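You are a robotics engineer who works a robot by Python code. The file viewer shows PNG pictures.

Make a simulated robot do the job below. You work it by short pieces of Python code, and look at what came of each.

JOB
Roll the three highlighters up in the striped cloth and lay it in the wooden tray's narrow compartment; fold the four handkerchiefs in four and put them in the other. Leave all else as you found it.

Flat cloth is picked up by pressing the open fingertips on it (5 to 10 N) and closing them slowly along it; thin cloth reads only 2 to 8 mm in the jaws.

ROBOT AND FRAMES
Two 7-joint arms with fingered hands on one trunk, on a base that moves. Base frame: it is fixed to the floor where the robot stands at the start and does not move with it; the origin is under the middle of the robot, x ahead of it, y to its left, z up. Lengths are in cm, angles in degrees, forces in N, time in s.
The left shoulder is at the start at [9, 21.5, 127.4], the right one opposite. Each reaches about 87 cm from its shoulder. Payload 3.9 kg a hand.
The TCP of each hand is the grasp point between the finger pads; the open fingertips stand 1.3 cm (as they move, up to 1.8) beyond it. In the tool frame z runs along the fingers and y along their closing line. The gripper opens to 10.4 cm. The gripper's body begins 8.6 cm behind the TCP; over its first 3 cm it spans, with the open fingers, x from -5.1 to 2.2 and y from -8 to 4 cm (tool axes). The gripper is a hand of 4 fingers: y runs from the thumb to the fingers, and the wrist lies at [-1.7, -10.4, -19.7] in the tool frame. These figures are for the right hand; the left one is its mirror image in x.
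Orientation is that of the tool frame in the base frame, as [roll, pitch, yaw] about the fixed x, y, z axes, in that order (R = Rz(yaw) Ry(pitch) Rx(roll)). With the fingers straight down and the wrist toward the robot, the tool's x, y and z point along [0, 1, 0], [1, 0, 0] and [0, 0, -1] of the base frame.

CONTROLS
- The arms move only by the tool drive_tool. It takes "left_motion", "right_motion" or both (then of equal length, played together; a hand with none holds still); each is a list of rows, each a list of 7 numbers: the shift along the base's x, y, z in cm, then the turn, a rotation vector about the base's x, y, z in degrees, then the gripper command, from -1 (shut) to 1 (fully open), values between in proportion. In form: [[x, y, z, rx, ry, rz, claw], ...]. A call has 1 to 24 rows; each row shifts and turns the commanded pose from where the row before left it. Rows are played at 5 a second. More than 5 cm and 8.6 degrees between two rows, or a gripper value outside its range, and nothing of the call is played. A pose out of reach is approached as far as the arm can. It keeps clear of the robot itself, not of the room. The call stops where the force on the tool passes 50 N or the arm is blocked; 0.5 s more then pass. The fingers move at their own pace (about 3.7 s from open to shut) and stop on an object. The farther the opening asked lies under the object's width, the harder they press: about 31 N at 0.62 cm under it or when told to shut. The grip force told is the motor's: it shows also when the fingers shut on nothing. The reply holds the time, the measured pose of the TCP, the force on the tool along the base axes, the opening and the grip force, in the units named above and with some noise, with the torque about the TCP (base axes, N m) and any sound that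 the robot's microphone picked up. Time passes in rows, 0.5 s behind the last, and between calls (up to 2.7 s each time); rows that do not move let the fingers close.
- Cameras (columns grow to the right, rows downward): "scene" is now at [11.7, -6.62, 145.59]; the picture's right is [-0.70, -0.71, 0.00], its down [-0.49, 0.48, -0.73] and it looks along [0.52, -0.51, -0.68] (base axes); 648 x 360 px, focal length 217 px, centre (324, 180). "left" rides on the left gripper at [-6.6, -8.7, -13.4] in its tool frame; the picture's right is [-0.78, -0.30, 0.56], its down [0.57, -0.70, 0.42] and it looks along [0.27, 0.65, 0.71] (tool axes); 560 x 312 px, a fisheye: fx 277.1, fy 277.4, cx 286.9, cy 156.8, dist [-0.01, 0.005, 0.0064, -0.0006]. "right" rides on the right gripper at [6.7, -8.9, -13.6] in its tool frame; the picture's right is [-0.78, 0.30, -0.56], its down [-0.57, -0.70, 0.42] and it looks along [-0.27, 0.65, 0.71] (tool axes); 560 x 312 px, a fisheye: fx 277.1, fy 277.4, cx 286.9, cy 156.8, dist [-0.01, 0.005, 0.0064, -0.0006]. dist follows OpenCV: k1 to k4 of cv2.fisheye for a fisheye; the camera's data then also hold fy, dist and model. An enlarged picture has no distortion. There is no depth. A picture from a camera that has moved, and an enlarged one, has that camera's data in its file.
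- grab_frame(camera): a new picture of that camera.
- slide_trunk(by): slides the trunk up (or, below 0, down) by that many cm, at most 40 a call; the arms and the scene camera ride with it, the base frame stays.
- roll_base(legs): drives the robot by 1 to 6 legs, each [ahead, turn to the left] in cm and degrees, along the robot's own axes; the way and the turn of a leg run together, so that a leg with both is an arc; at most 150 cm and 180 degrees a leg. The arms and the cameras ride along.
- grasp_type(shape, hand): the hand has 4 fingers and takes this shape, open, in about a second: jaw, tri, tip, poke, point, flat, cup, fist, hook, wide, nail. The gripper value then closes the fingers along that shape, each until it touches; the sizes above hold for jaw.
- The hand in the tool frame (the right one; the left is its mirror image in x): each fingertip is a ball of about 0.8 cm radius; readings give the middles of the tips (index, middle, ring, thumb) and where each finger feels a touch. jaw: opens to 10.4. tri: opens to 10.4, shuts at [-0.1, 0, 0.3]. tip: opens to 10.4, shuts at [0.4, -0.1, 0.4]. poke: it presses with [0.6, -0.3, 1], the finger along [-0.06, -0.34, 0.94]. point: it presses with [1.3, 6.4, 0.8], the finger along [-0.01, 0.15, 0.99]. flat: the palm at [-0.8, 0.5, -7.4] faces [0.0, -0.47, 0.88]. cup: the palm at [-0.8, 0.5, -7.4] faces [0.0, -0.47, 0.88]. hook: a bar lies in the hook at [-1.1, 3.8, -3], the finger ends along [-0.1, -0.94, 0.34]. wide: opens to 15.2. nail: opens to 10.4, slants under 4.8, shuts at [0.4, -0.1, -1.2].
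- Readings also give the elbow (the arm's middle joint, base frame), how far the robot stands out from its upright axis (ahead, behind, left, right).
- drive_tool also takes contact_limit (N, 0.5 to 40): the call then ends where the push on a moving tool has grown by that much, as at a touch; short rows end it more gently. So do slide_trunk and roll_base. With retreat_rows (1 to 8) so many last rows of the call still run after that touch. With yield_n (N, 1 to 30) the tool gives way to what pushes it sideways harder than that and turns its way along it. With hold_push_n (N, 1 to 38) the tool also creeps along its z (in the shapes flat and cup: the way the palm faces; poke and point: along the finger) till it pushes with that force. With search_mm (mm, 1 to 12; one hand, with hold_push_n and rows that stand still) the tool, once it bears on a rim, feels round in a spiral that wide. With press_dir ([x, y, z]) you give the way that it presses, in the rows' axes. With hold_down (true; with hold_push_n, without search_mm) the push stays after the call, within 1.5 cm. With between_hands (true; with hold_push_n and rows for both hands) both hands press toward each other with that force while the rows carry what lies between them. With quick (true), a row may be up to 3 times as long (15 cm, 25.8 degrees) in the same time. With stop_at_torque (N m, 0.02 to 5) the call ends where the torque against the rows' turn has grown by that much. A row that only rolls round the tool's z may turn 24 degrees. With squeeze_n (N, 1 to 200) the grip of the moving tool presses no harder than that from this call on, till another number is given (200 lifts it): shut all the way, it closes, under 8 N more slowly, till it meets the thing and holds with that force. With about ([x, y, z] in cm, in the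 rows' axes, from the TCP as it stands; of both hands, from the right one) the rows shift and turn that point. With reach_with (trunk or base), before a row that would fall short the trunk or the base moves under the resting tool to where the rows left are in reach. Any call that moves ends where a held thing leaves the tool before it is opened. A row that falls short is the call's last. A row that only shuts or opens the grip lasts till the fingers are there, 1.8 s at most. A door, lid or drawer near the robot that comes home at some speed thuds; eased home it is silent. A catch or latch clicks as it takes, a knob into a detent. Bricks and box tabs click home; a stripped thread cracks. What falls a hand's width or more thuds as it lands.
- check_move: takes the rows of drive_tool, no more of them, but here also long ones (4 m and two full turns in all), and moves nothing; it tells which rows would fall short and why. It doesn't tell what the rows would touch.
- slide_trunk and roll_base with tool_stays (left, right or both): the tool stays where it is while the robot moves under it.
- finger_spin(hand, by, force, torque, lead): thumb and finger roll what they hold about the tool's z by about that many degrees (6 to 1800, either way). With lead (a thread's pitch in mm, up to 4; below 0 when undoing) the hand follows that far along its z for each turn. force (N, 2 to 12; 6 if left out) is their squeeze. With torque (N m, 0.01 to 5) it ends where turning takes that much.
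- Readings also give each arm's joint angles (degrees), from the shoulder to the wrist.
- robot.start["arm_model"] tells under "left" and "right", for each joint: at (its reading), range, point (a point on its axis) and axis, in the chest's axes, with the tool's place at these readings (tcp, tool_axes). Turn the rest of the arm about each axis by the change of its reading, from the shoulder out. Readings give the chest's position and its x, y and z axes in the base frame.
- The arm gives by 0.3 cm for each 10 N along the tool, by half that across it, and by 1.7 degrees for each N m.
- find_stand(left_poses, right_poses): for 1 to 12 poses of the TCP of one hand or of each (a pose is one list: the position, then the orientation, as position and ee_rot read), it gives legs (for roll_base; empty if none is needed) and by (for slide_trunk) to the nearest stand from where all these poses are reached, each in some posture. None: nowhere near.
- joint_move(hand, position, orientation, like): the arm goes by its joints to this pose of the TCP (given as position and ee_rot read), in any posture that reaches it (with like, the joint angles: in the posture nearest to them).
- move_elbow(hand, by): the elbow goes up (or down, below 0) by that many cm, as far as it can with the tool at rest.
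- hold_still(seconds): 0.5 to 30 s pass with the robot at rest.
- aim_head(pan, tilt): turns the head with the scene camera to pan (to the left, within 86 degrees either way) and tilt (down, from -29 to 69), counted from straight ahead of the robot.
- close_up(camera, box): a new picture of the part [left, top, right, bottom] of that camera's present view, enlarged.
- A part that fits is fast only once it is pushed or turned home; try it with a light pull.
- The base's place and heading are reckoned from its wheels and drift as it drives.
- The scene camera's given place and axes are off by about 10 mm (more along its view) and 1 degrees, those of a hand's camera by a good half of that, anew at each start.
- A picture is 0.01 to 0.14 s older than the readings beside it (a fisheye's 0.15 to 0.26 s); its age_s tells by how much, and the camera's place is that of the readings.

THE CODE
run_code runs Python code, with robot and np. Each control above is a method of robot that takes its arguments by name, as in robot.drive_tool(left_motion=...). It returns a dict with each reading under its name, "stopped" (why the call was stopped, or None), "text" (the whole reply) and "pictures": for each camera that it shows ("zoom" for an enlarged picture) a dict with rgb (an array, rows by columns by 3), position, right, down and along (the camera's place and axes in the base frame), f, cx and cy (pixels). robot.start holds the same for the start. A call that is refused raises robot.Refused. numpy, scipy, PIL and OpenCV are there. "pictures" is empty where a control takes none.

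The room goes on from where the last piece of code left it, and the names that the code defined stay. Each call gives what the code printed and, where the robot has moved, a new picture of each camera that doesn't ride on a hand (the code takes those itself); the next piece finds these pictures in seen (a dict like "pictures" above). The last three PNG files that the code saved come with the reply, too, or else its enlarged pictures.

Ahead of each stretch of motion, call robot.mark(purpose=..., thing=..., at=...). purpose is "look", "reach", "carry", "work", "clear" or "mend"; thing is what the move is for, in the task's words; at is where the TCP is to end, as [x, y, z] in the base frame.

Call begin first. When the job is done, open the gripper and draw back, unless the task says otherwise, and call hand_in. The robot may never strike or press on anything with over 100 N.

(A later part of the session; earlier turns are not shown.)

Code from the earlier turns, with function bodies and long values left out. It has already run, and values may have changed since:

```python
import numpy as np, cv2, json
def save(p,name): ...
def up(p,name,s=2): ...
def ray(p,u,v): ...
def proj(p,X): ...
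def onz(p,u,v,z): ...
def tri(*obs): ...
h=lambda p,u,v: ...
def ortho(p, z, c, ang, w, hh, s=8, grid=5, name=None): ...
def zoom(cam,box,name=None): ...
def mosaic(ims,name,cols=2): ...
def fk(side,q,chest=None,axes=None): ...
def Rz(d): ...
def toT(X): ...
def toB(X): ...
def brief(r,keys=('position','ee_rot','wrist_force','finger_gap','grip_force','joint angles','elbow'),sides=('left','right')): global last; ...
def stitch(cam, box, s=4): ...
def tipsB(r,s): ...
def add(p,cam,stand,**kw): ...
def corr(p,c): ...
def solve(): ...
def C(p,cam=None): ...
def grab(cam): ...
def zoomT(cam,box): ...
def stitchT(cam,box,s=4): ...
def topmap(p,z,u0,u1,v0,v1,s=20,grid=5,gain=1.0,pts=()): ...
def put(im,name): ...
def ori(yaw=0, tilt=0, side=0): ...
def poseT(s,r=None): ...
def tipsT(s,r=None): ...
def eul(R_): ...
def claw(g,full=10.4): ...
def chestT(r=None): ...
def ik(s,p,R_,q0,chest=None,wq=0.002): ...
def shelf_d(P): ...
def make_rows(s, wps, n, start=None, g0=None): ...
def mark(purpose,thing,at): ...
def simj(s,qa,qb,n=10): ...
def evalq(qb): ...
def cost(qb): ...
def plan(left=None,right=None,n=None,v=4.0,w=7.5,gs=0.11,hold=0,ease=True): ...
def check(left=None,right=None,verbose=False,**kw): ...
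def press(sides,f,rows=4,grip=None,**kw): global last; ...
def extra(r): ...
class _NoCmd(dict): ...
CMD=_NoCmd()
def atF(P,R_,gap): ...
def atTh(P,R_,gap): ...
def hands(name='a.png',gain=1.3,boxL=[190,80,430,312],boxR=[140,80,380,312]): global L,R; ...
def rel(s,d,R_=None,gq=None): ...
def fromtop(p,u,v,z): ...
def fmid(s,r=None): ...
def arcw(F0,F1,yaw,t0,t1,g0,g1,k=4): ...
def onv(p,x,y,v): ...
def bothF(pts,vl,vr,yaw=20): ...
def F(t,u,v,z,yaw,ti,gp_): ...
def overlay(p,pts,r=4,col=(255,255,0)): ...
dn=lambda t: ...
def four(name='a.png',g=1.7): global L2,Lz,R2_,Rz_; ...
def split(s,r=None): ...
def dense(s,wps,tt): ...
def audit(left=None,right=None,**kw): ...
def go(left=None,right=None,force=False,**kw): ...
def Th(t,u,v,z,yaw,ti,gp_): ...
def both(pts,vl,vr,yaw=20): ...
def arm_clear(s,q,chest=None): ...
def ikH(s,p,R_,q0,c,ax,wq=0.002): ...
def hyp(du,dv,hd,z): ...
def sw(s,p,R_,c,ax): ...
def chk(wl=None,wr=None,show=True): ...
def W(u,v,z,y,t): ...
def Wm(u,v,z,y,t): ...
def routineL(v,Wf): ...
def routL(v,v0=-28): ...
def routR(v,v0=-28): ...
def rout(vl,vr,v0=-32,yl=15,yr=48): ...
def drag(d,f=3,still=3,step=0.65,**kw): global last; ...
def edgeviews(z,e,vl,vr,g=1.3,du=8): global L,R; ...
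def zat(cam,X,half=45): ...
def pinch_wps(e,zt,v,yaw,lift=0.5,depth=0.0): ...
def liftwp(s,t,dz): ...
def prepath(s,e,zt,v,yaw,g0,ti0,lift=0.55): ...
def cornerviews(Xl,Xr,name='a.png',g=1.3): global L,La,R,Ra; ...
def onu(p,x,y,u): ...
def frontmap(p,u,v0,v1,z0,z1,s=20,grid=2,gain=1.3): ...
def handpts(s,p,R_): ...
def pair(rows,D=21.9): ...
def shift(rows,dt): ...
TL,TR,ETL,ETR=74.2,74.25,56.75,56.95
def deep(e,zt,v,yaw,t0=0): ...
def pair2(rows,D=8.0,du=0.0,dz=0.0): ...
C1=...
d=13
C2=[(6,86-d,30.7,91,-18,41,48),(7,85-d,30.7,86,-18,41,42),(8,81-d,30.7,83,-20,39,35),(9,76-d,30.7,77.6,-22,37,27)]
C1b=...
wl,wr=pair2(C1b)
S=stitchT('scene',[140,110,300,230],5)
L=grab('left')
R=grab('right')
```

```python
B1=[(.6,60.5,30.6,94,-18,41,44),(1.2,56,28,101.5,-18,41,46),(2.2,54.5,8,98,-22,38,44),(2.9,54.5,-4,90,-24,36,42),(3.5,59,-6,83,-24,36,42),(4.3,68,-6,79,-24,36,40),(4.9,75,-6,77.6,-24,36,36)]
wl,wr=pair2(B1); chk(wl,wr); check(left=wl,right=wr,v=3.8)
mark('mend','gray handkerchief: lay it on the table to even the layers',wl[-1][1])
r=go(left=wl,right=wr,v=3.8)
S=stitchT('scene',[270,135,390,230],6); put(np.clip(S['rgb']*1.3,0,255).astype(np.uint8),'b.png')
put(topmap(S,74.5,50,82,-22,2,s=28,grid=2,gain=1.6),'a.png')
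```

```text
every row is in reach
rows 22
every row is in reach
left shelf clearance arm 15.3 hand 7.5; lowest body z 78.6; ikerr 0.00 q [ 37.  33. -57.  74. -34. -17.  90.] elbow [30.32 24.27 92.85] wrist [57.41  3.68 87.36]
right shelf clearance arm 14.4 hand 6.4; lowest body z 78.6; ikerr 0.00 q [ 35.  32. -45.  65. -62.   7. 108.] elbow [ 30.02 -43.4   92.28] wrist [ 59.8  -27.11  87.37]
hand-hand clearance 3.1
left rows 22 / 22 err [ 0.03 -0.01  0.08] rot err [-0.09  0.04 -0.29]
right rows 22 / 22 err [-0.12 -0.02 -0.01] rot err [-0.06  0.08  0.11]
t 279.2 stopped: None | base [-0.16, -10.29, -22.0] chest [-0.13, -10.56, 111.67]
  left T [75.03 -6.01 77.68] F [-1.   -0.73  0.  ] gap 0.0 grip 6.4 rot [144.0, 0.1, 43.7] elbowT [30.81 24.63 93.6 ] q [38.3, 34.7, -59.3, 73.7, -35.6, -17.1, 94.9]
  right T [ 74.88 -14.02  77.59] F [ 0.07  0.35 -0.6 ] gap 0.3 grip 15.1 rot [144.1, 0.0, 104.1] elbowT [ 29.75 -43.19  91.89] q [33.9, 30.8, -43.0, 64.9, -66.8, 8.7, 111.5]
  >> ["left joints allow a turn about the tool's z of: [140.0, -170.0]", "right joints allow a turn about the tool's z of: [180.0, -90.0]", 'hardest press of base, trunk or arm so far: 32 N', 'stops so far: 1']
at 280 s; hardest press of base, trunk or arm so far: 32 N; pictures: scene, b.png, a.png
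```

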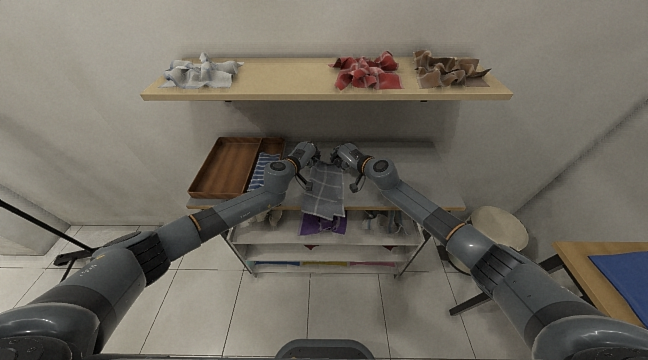

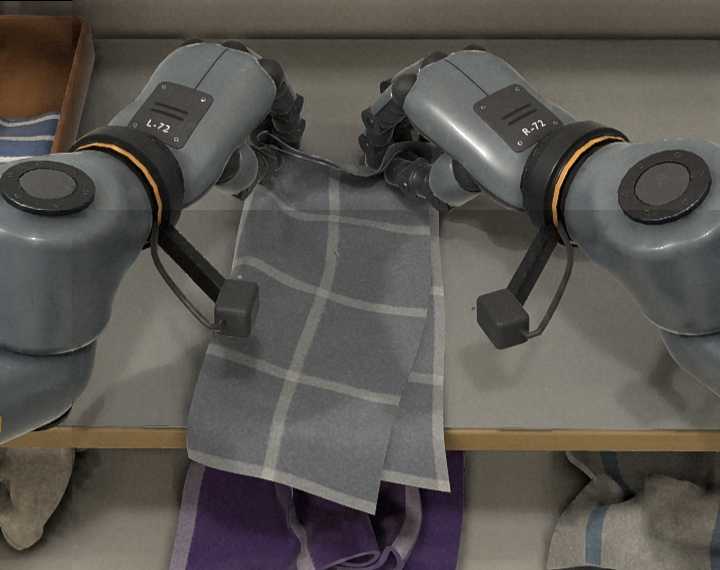

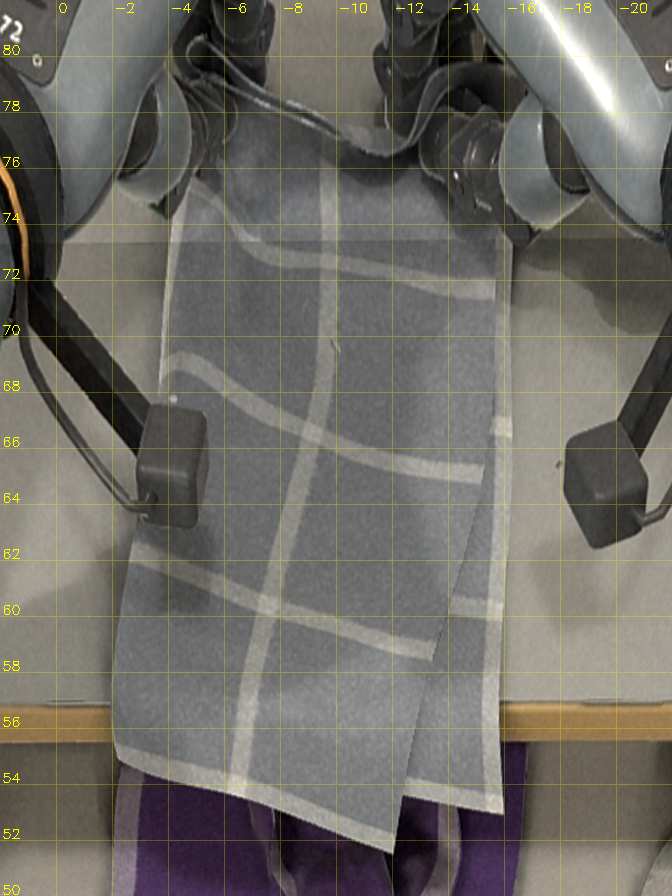

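```python
wl=[(1,[75.8,-6,77.4],ori(-24,30),claw(2.0)),(1.7,[77.3,-5.6,79.2],ori(-24,28),claw(2.8)),(2.6,[72,-3,82],ori(-26,25),claw(3.6)),(3.4,[61,-2,81],ori(-28,25),claw(4.2)),F(4.2,59.5,-3.0,79.5,-28,25,4.2)]
wr=[(1,[75.7,-14,77.4],ori(36,30),claw(2.0)),(1.7,[77.2,-14.4,79.2],ori(35,28),claw(3.0)),(2.6,[72,-15,82],ori(32,22),claw(5)),(3.4,[60,-13.5,80.5],ori(29,18),claw(7)),F(4.2,58.9,-10.9,78.2,28,15,8.0)]
check(left=wl,right=wr)
mark('mend','gray handkerchief: even the layers',wr[-1][1])
r=go(left=wl,right=wr)
S=stitchT('scene',[280,140,380,225],6)
R=zoomT('right',[70,0,382,312])
mosaic([topmap(x,74.5,50,82,-22,2,s=28,grid=2,gain=1.6) for x in (S,R)],'a.png'); print(tipsT('right'))
```

```text
rows 16
every row is in reach
left shelf clearance arm 8.3 hand 9.4; lowest body z 78.7; ikerr 0.00 q [ 39.  67. -79. 118. -22. -34.  95.] elbow [ 25.48  36.46 102.94] wrist [42.08  8.17 92.04]
right shelf clearance arm 8.3 hand 8.0; lowest body z 78.6; ikerr 0.00 q [ 105.   45. -144.  118.  -18.  -43.  147.] elbow [ 38.96 -41.45 121.93] wrist [ 42.06 -21.76  93.64]
hand-hand clearance 2.6
left rows 16 / 16 err [-0.08  0.03 -0.06] rot err [0.14 0.04 0.41]
right rows 16 / 16 err [ 0.01 -0.04 -0.05] rot err [-0.17 -0.32 -0.19]
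t 283.4 stopped: None | base [-0.16, -10.3, -22.0] chest [-0.08, -10.57, 111.67]
  left T [56.9  -1.63 78.58] F [-0.17 -0.39  0.1 ] gap 4.18 grip 0.2 rot [155.1, -0.1, 40.4] elbowT [ 25.51  36.41 102.89] q [38.7, 67.1, -78.7, 118.5, -22.3, -34.9, 95.1]
  right T [ 54.68 -13.19  77.31] F [ 0.5   0.09 -0.1 ] gap 7.77 grip 0.0 rot [164.8, 0.3, 95.8] elbowT [ 36.87 -47.76 115.81] q [87.9, 56.0, -126.6, 119.5, -12.8, -43.6, 123.8]
  >> ["left joints allow a turn about the tool's z of: [330.0, -110.0]", "right joints allow a turn about the tool's z of: [110.0, -350.0]", 'hardest press of base, trunk or arm so far: 32 N', 'stops so far: 1']
[[ 58.33 -10.11  78.16]
 [ 59.42 -12.02  78.18]
 [ 60.19 -13.99  78.51]
 [ 50.58 -15.31  75.74]]
at 283 s; hardest press of base, trunk or arm so far: 32 N; pictures: scene, a.png
```

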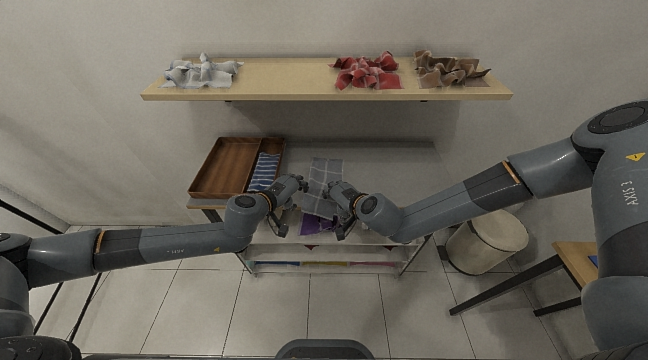

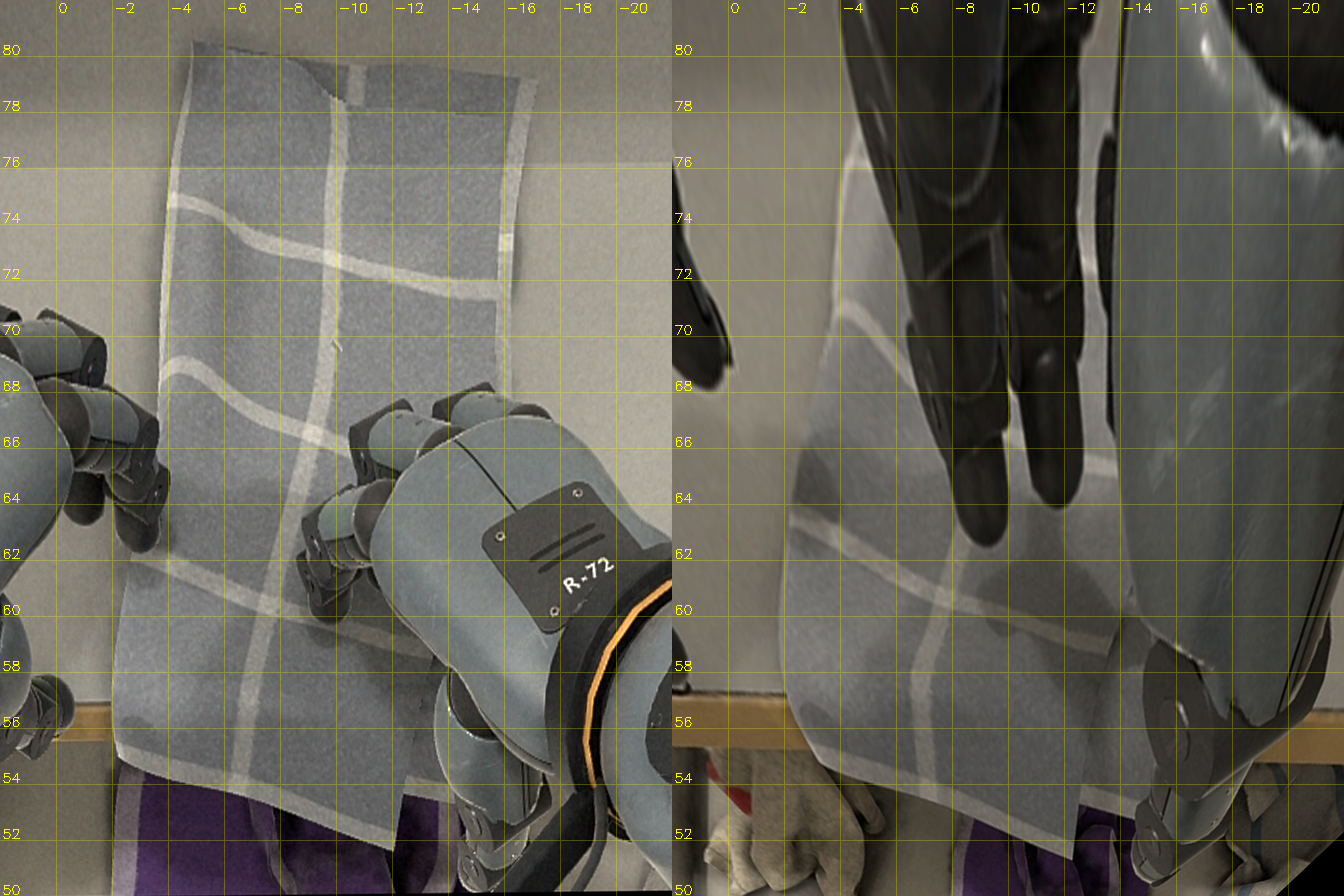

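```python
mark('mend','gray handkerchief: even the layers',atF([60,-13.1,75.2],ori(39,15),8.0))
r=go(right=[F(1,58.4,-10.6,TR+1.45,28,15,8.0)],n=2,quiet=True)
ab=[float(x) for x in toB(fmid('right')-poseT('right')[0])]
r=drag({'right':[1.6,-2.5,11]},f=2,still=2,about=ab)
S=stitchT('scene',[280,160,380,225],6)
R=zoomT('right',[70,0,382,312]); L=zoomT('left',[250,20,510,280])
mosaic([topmap(x,74.4,50,70,-22,2,s=26,grid=2,gain=1.6) for x in (S,R,L)],'a.png',cols=3)
```

```text
>> ["right joints allow a turn about the tool's z of: [110.0, -340.0]", 'hardest press of base, trunk or arm so far: 32 N', 'stops so far: 1']
t 286.6 stopped: None | base [-0.16, -10.29, -22.0] chest [-0.14, -10.53, 111.67]
  right T [ 56.22 -16.06  74.46] F [-0.6   0.94  2.6 ] gap 7.92 grip 0.2 rot [164.7, 0.0, 107.3] elbowT [ 34.56 -51.08 112.81] q [77.9, 61.8, -119.6, 108.0, -32.8, -23.1, 127.0]
  >> ['hardest press of base, trunk or arm so far: 32 N', 'stops so far: 1']
  tips right [[59.19, -12.32, 75.32], [60.66, -13.85, 75.43], [61.98, -15.74, 75.78], [52.63, -18.94, 72.88]]
at 287 s; hardest press of base, trunk or arm so far: 32 N; pictures: scene, a.png
```

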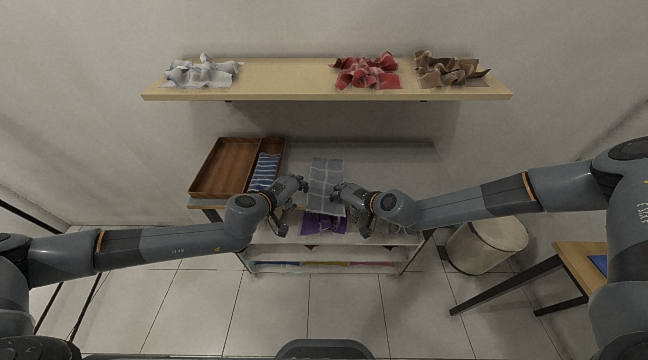

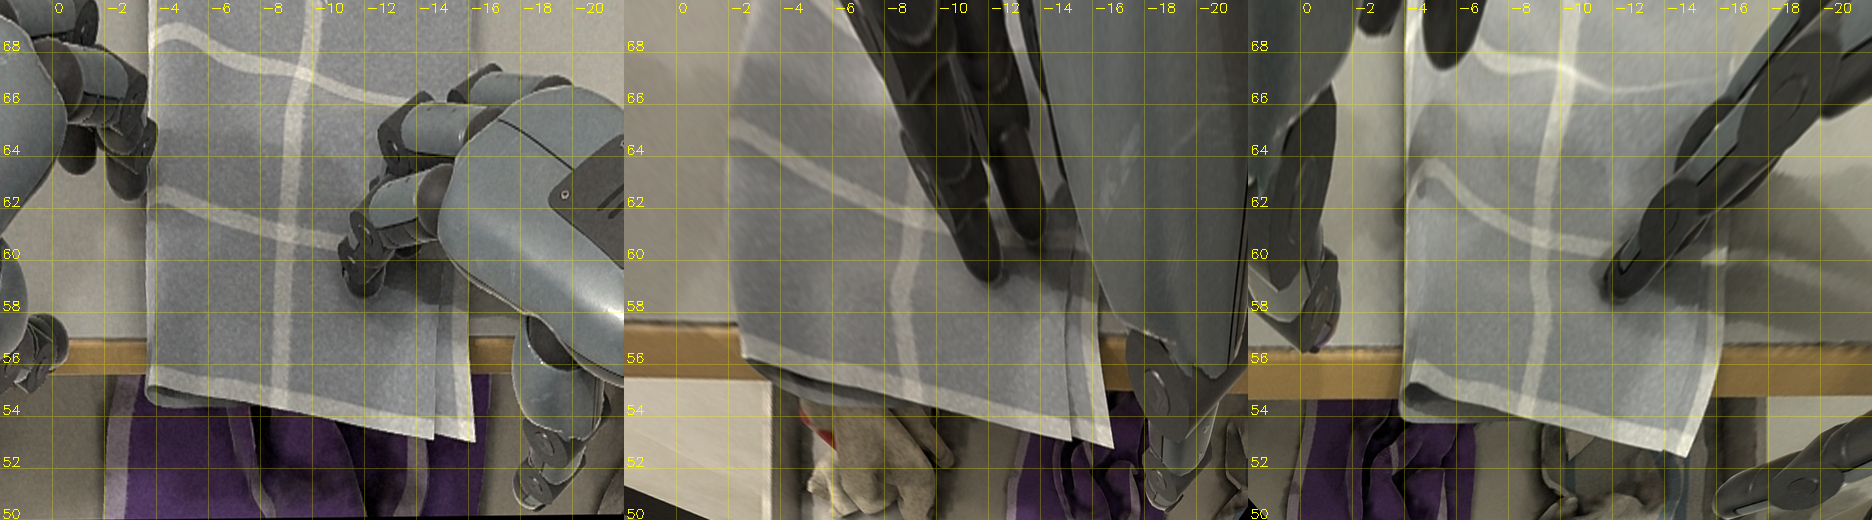

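```python
ab=[float(x) for x in toB(fmid('right')-poseT('right')[0])]
r=drag({'right':[0.25,-1.25,2.5]},f=2,still=0,about=ab)
S=stitchT('scene',[280,140,380,225],6)
R=zoomT('right',[70,0,382,312]); L=zoomT('left',[250,20,510,280])
mosaic([topmap(x,74.4,50,82,-22,2,s=26,grid=2,gain=1.6) for x in (S,R,L)],'a.png',cols=3)
```

```text
t 287.6 stopped: None | base [-0.16, -10.3, -22.0] chest [-0.13, -10.53, 111.67]
  right T [ 56.66 -17.44  74.47] F [0.48 0.95 2.4 ] gap 7.81 grip 0.1 rot [164.8, -0.3, 109.7] elbowT [ 33.26 -52.37 112.09] q [74.1, 64.8, -114.9, 105.8, -38.5, -16.7, 128.3]
  >> ['hardest press of base, trunk or arm so far: 32 N', 'stops so far: 1']
  tips right [[59.47, -13.57, 75.33], [60.9, -15.15, 75.29], [62.4, -16.87, 75.76], [53.18, -20.46, 72.9]]
at 288 s; hardest press of base, trunk or arm so far: 32 N; pictures: scene, a.png
```

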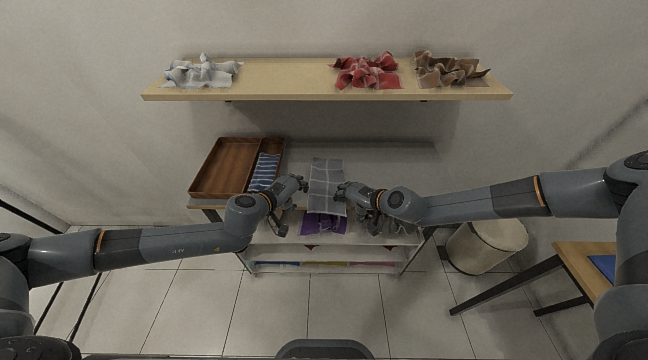

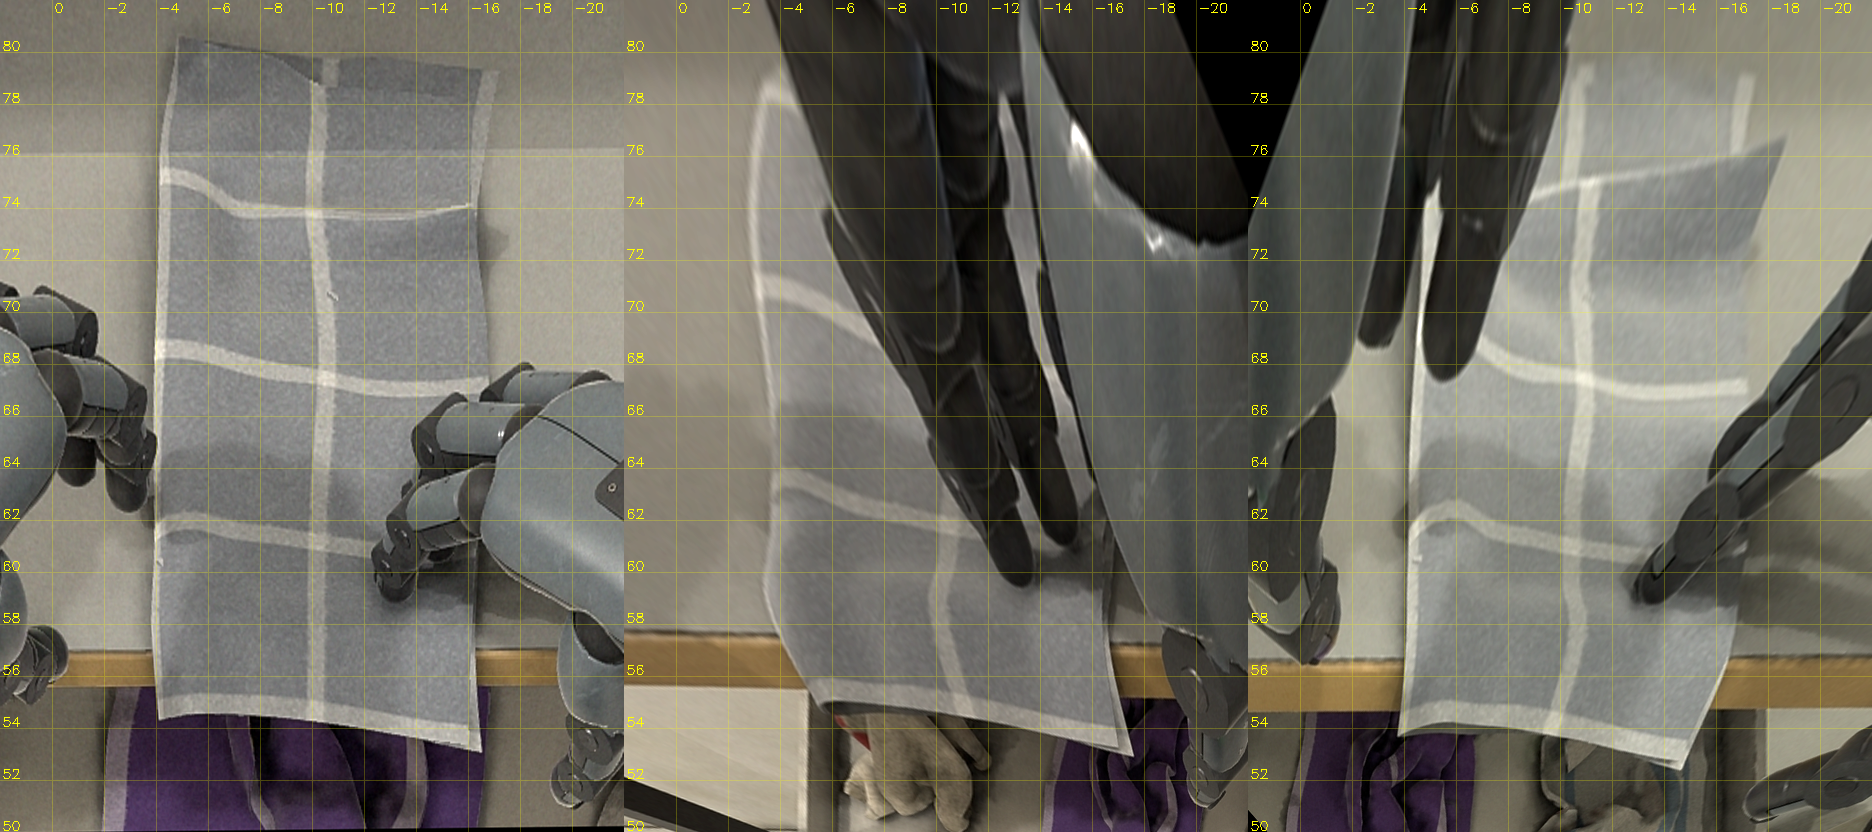

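```python
mark('reach','gray handkerchief near end',[55,-16,76])
r=go(left=[F(1,58.8,-5.6,77.4,-28,36,3.8)],right=[F(1,59.3,-14.2,77.0,31,20,5.6)],quiet=True)
r=robot.move_elbow(hand='right',by=-24); brief(r); CMD.clear()
TL,TR,ETL,ETR=74.2,74.3,56.85,57.05
wl=[Th(.5,53.9,-4.8,72.5,-28,44,3.6),Th(1,55.3,-5.3,72.2,-28,47,3.4)]
wr=[Th(.5,53.0,-16.2,71.7,29,38,4.8),Th(1,55.0,-14.8,71.4,28,48,4.4)]
check(left=wl,right=wr)
r=go(left=wl,right=wr,v=1.6)
print(tipsT('left'),tipsT('right'))
cornerviews([55.5,-5,74],[55,-15.5,73.7],g=1.5)
```

```text
>> ["left joints allow a turn about the tool's z of: [330.0, -140.0]", "right joints allow a turn about the tool's z of: [120.0, -30.0]", 'hardest press of base, trunk or arm so far: 32 N', 'stops so far: 1']
t 291.6 stopped: None | base [-0.16, -10.29, -22.0] chest [-0.09, -10.57, 111.65]
  left T [56.66 -4.4  76.12] F [-0.18 -0.61  0.  ] gap 3.89 grip 0.0 rot [144.2, 0.0, 40.0] elbowT [22.67 34.4  96.31] q [25.0, 56.9, -69.5, 108.3, -51.0, -31.7, 108.6]
  right T [ 56.25 -16.09  76.04] F [0.39 0.37 0.  ] gap 5.62 grip 0.1 rot [160.6, 0.2, 99.0] elbowT [ 16.9  -48.71  88.5 ] q [7.4, 39.5, -43.4, 118.8, 5.6, -42.7, 33.2]
rows 5
every row is in reach
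left shelf clearance arm 29.0 hand 21.8; lowest body z 73.3; ikerr 0.00 q [ 22.  51. -69.  98. -81. -35. 133.] elbow [22.3  32.48 93.67] wrist [38.47  5.56 80.02]
right shelf clearance arm 23.2 hand 20.4; lowest body z 72.6; ikerr 0.00 q [-15.  11. -30. 102. -20.   1.  23.] elbow [  5.65 -36.1   83.32] wrist [ 38.34 -25.56  79.25]
hand-hand clearance 1.6
left rows 6 / 6 err [ 0.05 -0.05  0.06] rot err [ 0.22 -0.23 -0.09]
right rows 6 / 6 err [-0.02  0.05  0.02] rot err [-0.08 -0.27 -0.19]
t 293.1 stopped: None | base [-0.16, -10.3, -22.0] chest [-0.11, -10.55, 111.61]
  left T [56.71 -6.07 74.32] F [-0.54 -0.54  0.1 ] gap 3.55 grip 0.0 rot [132.9, -0.3, 39.9] elbowT [21.69 32.29 93.09] q [20.8, 50.2, -66.7, 97.5, -81.9, -33.6, 132.2]
  right T [ 56.6  -13.89  73.87] F [ 0.28  0.11 -0.4 ] gap 4.37 grip 0.1 rot [131.8, 0.2, 95.8] elbowT [  5.5  -35.72  83.27] q [-14.9, 10.3, -29.7, 101.1, -25.4, 2.0, 27.3]
  >> ["left joints allow a turn about the tool's z of: [160.0, -130.0]", "right joints allow a turn about the tool's z of: [10.0, -320.0]", 'hardest press of base, trunk or arm so far: 32 N', 'stops so far: 1']
[[58.02 -7.81 75.88]
 [59.   -6.07 75.85]
 [59.68 -4.02 76.12]
 [55.28 -5.48 72.24]] [[ 58.17 -11.99  75.83]
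 [ 59.07 -13.82  75.85]
 [ 59.86 -15.74  76.05]
 [ 55.02 -14.76  71.34]]
at 293 s; hardest press of base, trunk or arm so far: 32 N; pictures: scene, a.png
```

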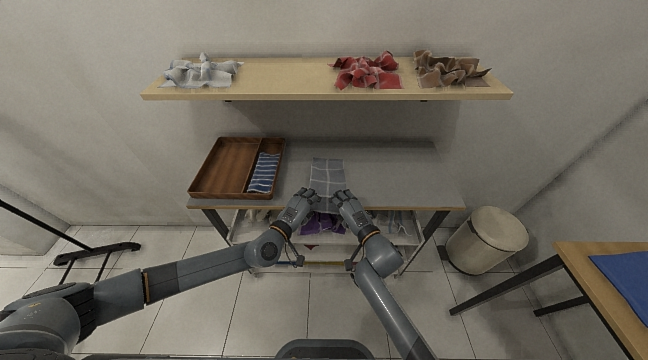

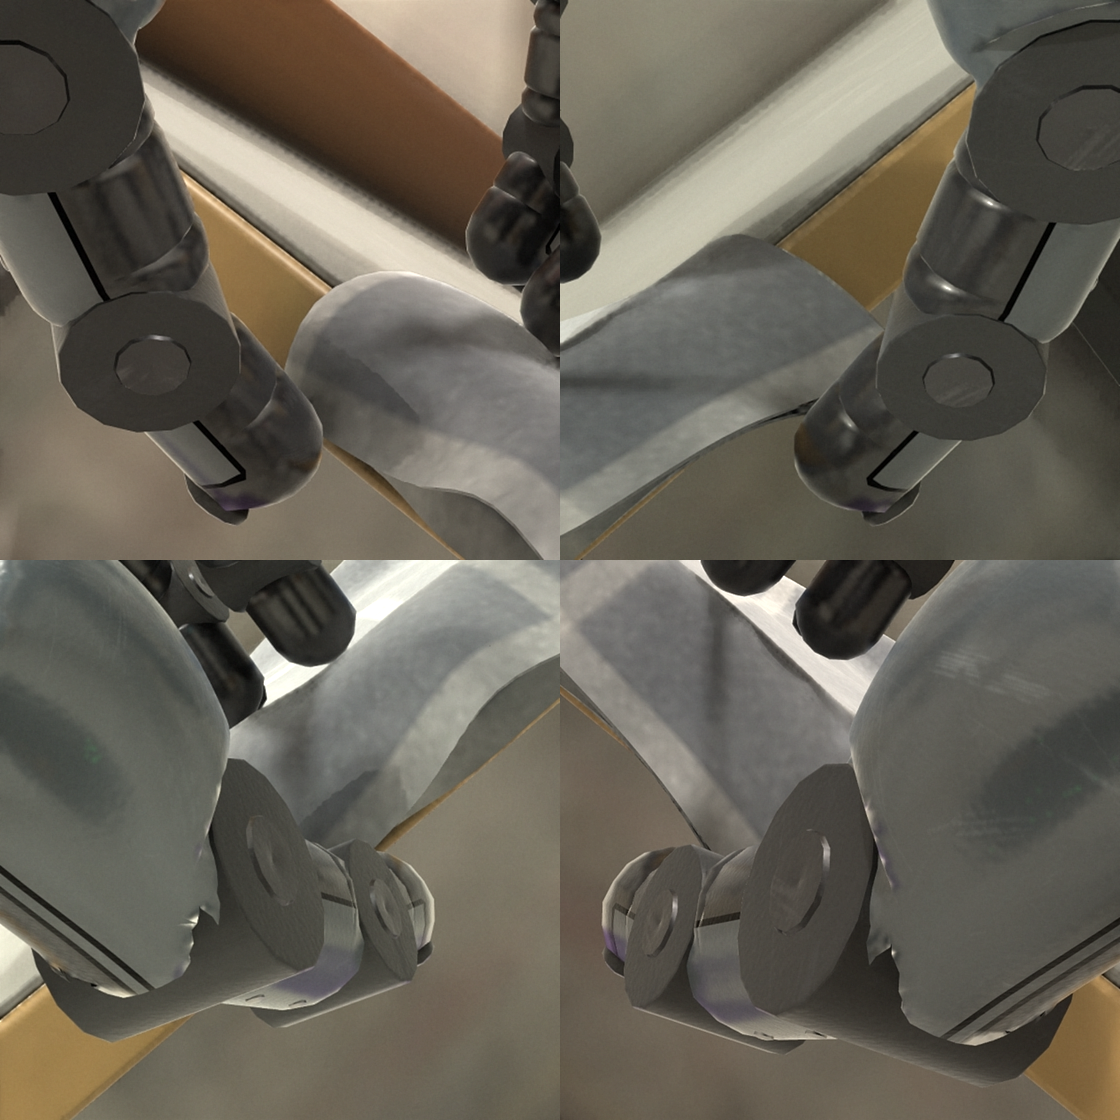

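```python
wl=[Th(.5,53.4,-5.0,71.6,-28,49,4.2),Th(1,53.3,-5.0,70.3,-28,53,5.4)]
wr=[Th(1,54.8,-14.8,70.4,28,53,5.4)]
mark('reach','gray handkerchief near end',wl[-1][1])
r=go(left=wl,right=wr,v=1.4)
print(tipsT('left'),tipsT('right'))
cornerviews([55.5,-5,73],[55,-15.5,73],g=1.5)
```

```text
left rows 5 / 5 err [-0.02 -0.05 -0.06] rot err [-0.28 -0.31 -0.19]
right rows 5 / 5 err [ 0.08 -0.02  0.06] rot err [0.4  0.1  0.31]
t 294.5 stopped: None | base [-0.16, -10.29, -22.0] chest [-0.09, -10.56, 111.61]
  left T [54.97 -5.95 73.24] F [-0.96 -0.28  0.3 ] gap 5.22 grip 0.1 rot [126.6, 0.1, 39.8] elbowT [21.22 32.08 92.61] q [19.8, 49.5, -69.1, 94.0, -94.6, -41.0, 143.7]
  right T [ 56.57 -13.92  73.46] F [ 0.21 -0.24 -0.2 ] gap 5.29 grip 0.0 rot [126.9, -0.4, 96.3] elbowT [  5.12 -34.29  83.18] q [-16.0, 7.2, -27.5, 97.2, -24.5, 11.0, 24.3]
  >> ["left joints allow a turn about the tool's z of: [170.0, -130.0]", "right joints allow a turn about the tool's z of: [10.0, -320.0]", 'hardest press of base, trunk or arm so far: 32 N', 'stops so far: 1']
[[56.59 -7.94 75.8 ]
 [57.47 -6.06 75.72]
 [58.34 -4.01 75.99]
 [53.32 -5.15 70.24]] [[ 58.19 -11.94  75.93]
 [ 59.21 -13.76  76.09]
 [ 59.99 -15.88  76.21]
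 [ 54.92 -14.81  70.41]]
at 294 s; hardest press of base, trunk or arm so far: 32 N; pictures: scene, a.png
```

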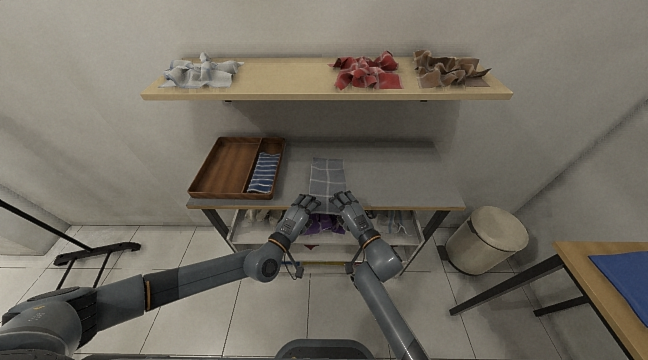

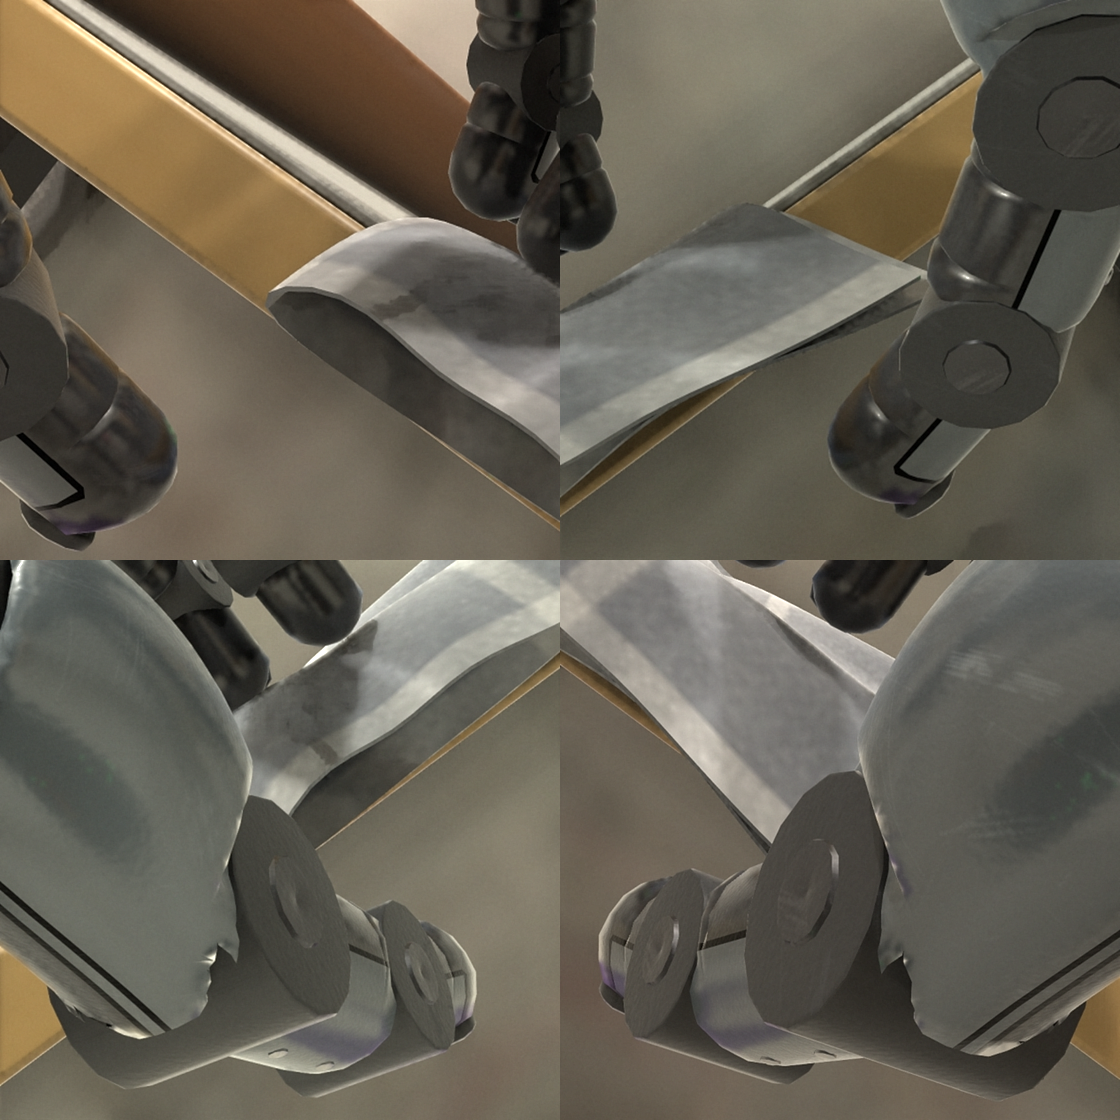

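```python
wl=[Th(1,55.55,-5.3,70.4,-28,53,5.4),Th(2,55.65,-5.3,72.3,-28,49,3.1),Th(2.8,55.65,-5.3,73.7,-28,45,1.4),Th(3.5,55.6,-5.3,74.7,-28,42,0)]
wr=[Th(1,55.6,-14.8,70.5,28,53,5.4),Th(2,55.7,-14.8,72.4,28,49,3.1),Th(2.8,55.55,-14.8,73.8,28,45,1.4),Th(3.5,55.35,-14.8,74.8,28,42,0)]
mark('reach','gray handkerchief near end',wl[-1][1])
r=go(left=wl,right=wr,v=1.4,gs=0.1,hold=2,squeeze_n=15)
print(tipsT('left'),tipsT('right'))
cornerviews(poseT('left')[0],poseT('right')[0],g=1.5)
```

```text
left rows 16 / 16 err [0.01 0.06 0.05] rot err [-0.05 -0.09  0.31]
right rows 16 / 16 err [-0.04  0.03  0.01] rot err [-0.39 -0.32  0.01]
t 298.1 stopped: None | base [-0.16, -10.3, -22.0] chest [-0.12, -10.54, 111.61]
  left T [56.   -5.44 75.53] F [-1.06 -0.86  0.7 ] gap 0.0 grip 2.4 rot [137.9, 0.0, 40.3] elbowT [20.92 33.36 93.8 ] q [19.3, 52.7, -65.3, 104.0, -68.0, -31.3, 119.0]
  right T [ 55.7  -14.56  75.59] F [ 0.69  0.17 -0.4 ] gap 0.0 grip 14.5 rot [137.9, 0.5, 96.0] elbowT [  6.47 -39.99  83.99] q [-12.7, 19.2, -33.9, 109.4, -22.8, -10.7, 31.9]
  >> ['left_mean force: [-1.03, -0.42, 0.21]', 'right_mean force: [0.5, -0.11, -0.17]', "left joints allow a turn about the tool's z of: [150.0, -130.0]", "right joints allow a turn about the tool's z of: [20.0, -260.0]", 'hardest press of base, trunk or arm so far: 32 N', 'stops so far: 1']
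[[56.41 -6.39 75.53]
 [57.25 -4.86 75.57]
 [57.5  -2.88 75.5 ]
 [55.69 -5.25 74.44]] [[ 55.94 -13.64  75.4 ]
 [ 56.85 -15.25  75.56]
 [ 57.26 -17.04  75.65]
 [ 55.32 -14.89  74.6 ]]
at 299 s; hardest press of base, trunk or arm so far: 32 N; pictures: scene, a.png
```

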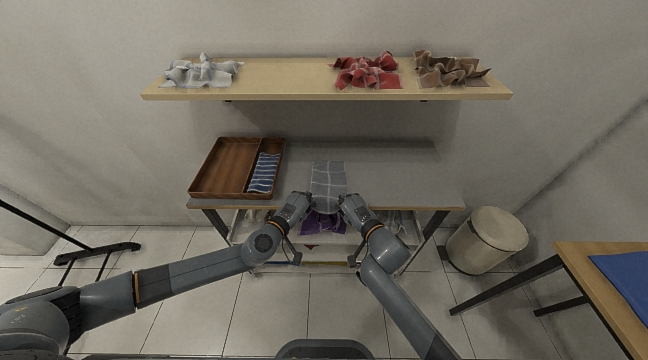

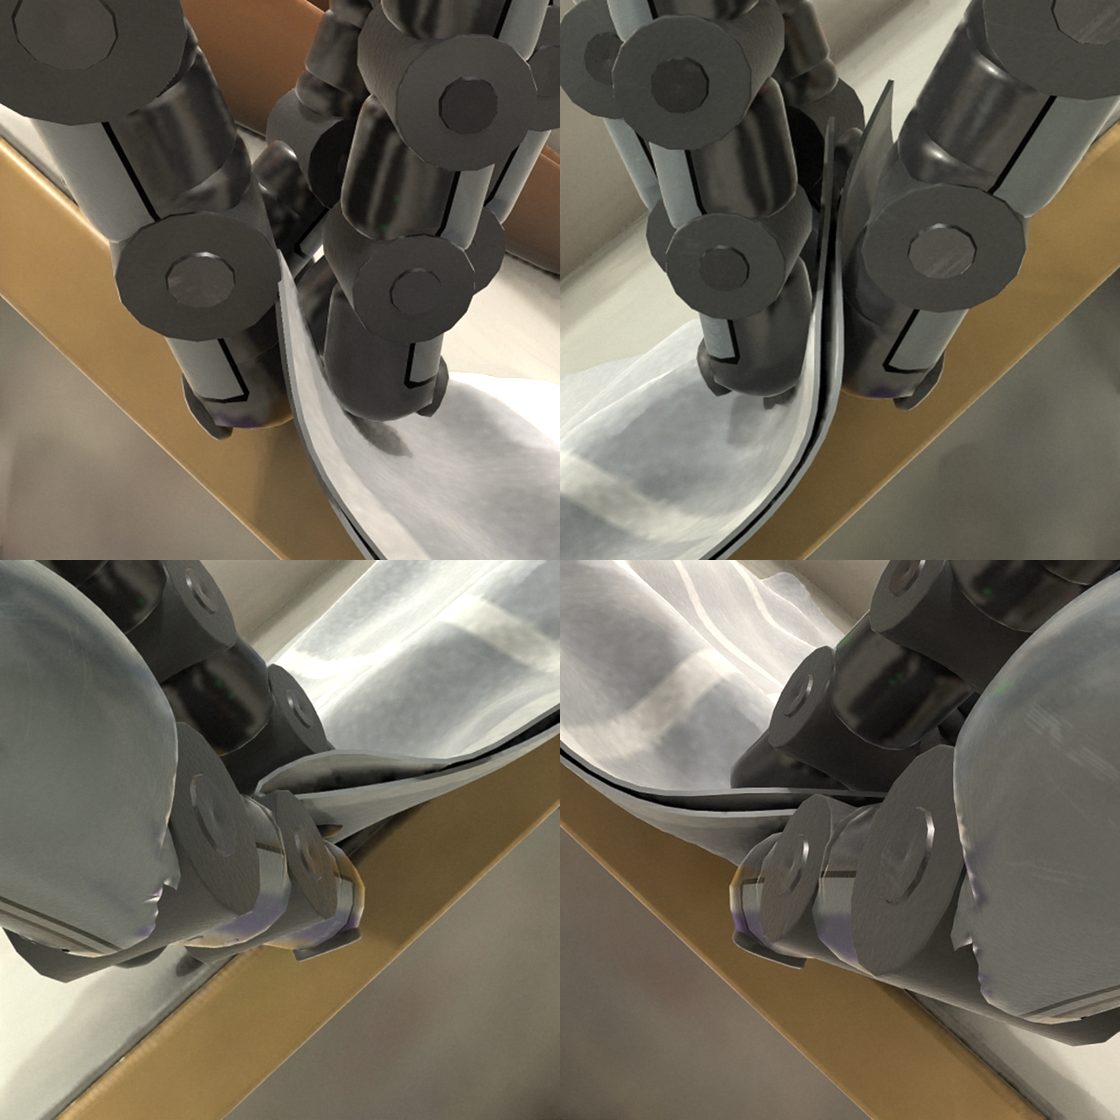

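```python
S=stitchT('scene',[290,180,360,225],6)
L=zat('left',[56,-5.4,75.3],30); Ra=zat('right',[56,-5.4,75.3],26)
mosaic([np.clip(x['rgb']*2.0,0,255).astype(np.uint8) for x in (Ra,L)]+[topmap(S,75,51,65,-18,-1,s=33,grid=1,gain=1.7)],'a.png')
print(last['left_fingertips'],last.get('left_touch'))
```

```text
[[-0.65, 0.6, 0.54], [1.1, 0.65, 0.53], [2.97, 0.08, 0.11], [0.03, -1.0, 0.56]] None
at 299 s; hardest press of base, trunk or arm so far: 32 N; pictures: a.png
```

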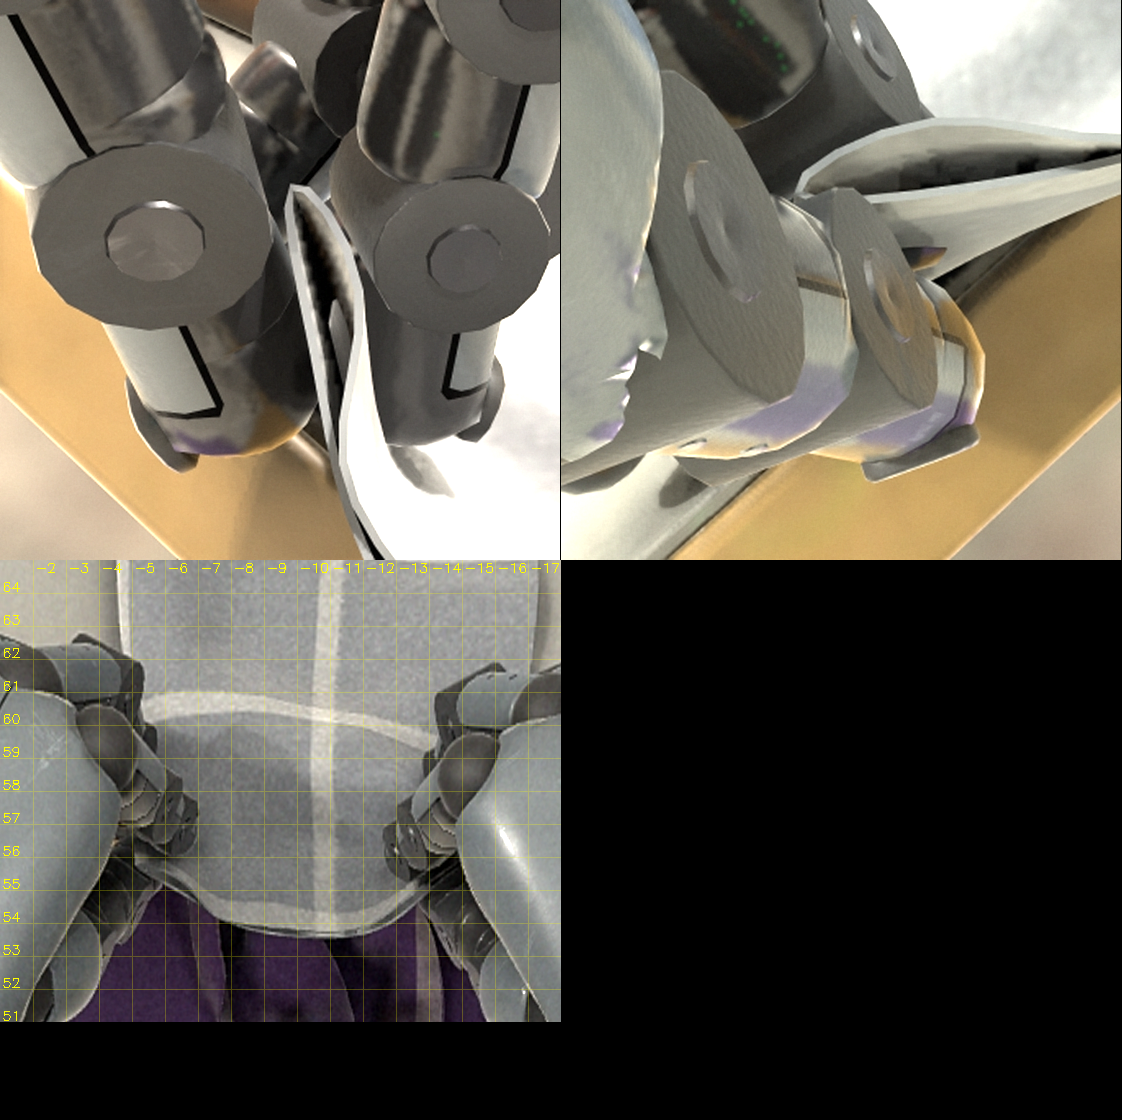

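```python
wl=[Th(1,55.5,-5.2,72.9,-28,47,2.4),Th(1.8,55.5,-5.6,71.2,-28,52,4.4),Th(2.5,55.6,-6.7,71.2,-29,52,4.4),Th(3.5,55.65,-6.7,72.9,-29,47,2.4),Th(4.1,55.65,-6.65,73.8,-29,45,1.3),Th(4.8,55.6,-6.6,74.7,-29,42,0)]
check(left=wl,right=[(4.8,poseT('right')[0],None,None)])
mark('mend','gray handkerchief: take the fold deeper',wl[-1][1])
r=go(left=wl,v=1.4,gs=0.11,hold=2,squeeze_n=15)
print(tipsT('left'))
cornerviews(poseT('left')[0],poseT('right')[0],g=1.6)
```

```text
rows 17
every row is in reach
left shelf clearance arm 32.0 hand 23.5; lowest body z 72.6; ikerr 0.00 q [ 21.  51. -67. 103. -67. -31. 118.] elbow [21.75 32.77 93.64] wrist [38.52  4.8  83.09]
right shelf clearance arm 32.0 hand 23.6; lowest body z 75.8; ikerr 0.00 q [-13.  19. -34. 109. -23. -11.  32.] elbow [  6.45 -39.94  83.97] wrist [ 37.99 -25.81  83.19]
hand-hand clearance 2.6
left rows 20 / 20 err [-0.02 -0.04 -0.03] rot err [ 0.27  0.08 -0.19]
t 302.8 stopped: None | base [-0.16, -10.3, -22.0] chest [-0.11, -10.56, 111.6]
  left T [55.97 -6.86 75.45] F [-0.42 -1.36  0.5 ] gap 1.59 grip 7.1 rot [138.2, -0.2, 38.8] elbowT [21.04 32.54 93.  ] q [19.1, 50.5, -64.5, 103.3, -67.3, -29.6, 116.3]
  >> ['left_mean force: [-0.89, -0.95, 0.47]', 'right_mean force: [0.37, 0.27, -0.16]', "left joints allow a turn about the tool's z of: [150.0, -120.0]", 'hardest press of base, trunk or arm so far: 32 N', 'stops so far: 1']
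[[56.66 -8.12 76.17]
 [57.64 -6.58 76.29]
 [58.09 -4.67 76.22]
 [55.44 -6.62 74.84]]
at 303 s; hardest press of base, trunk or arm so far: 32 N; pictures: scene, a.png
```

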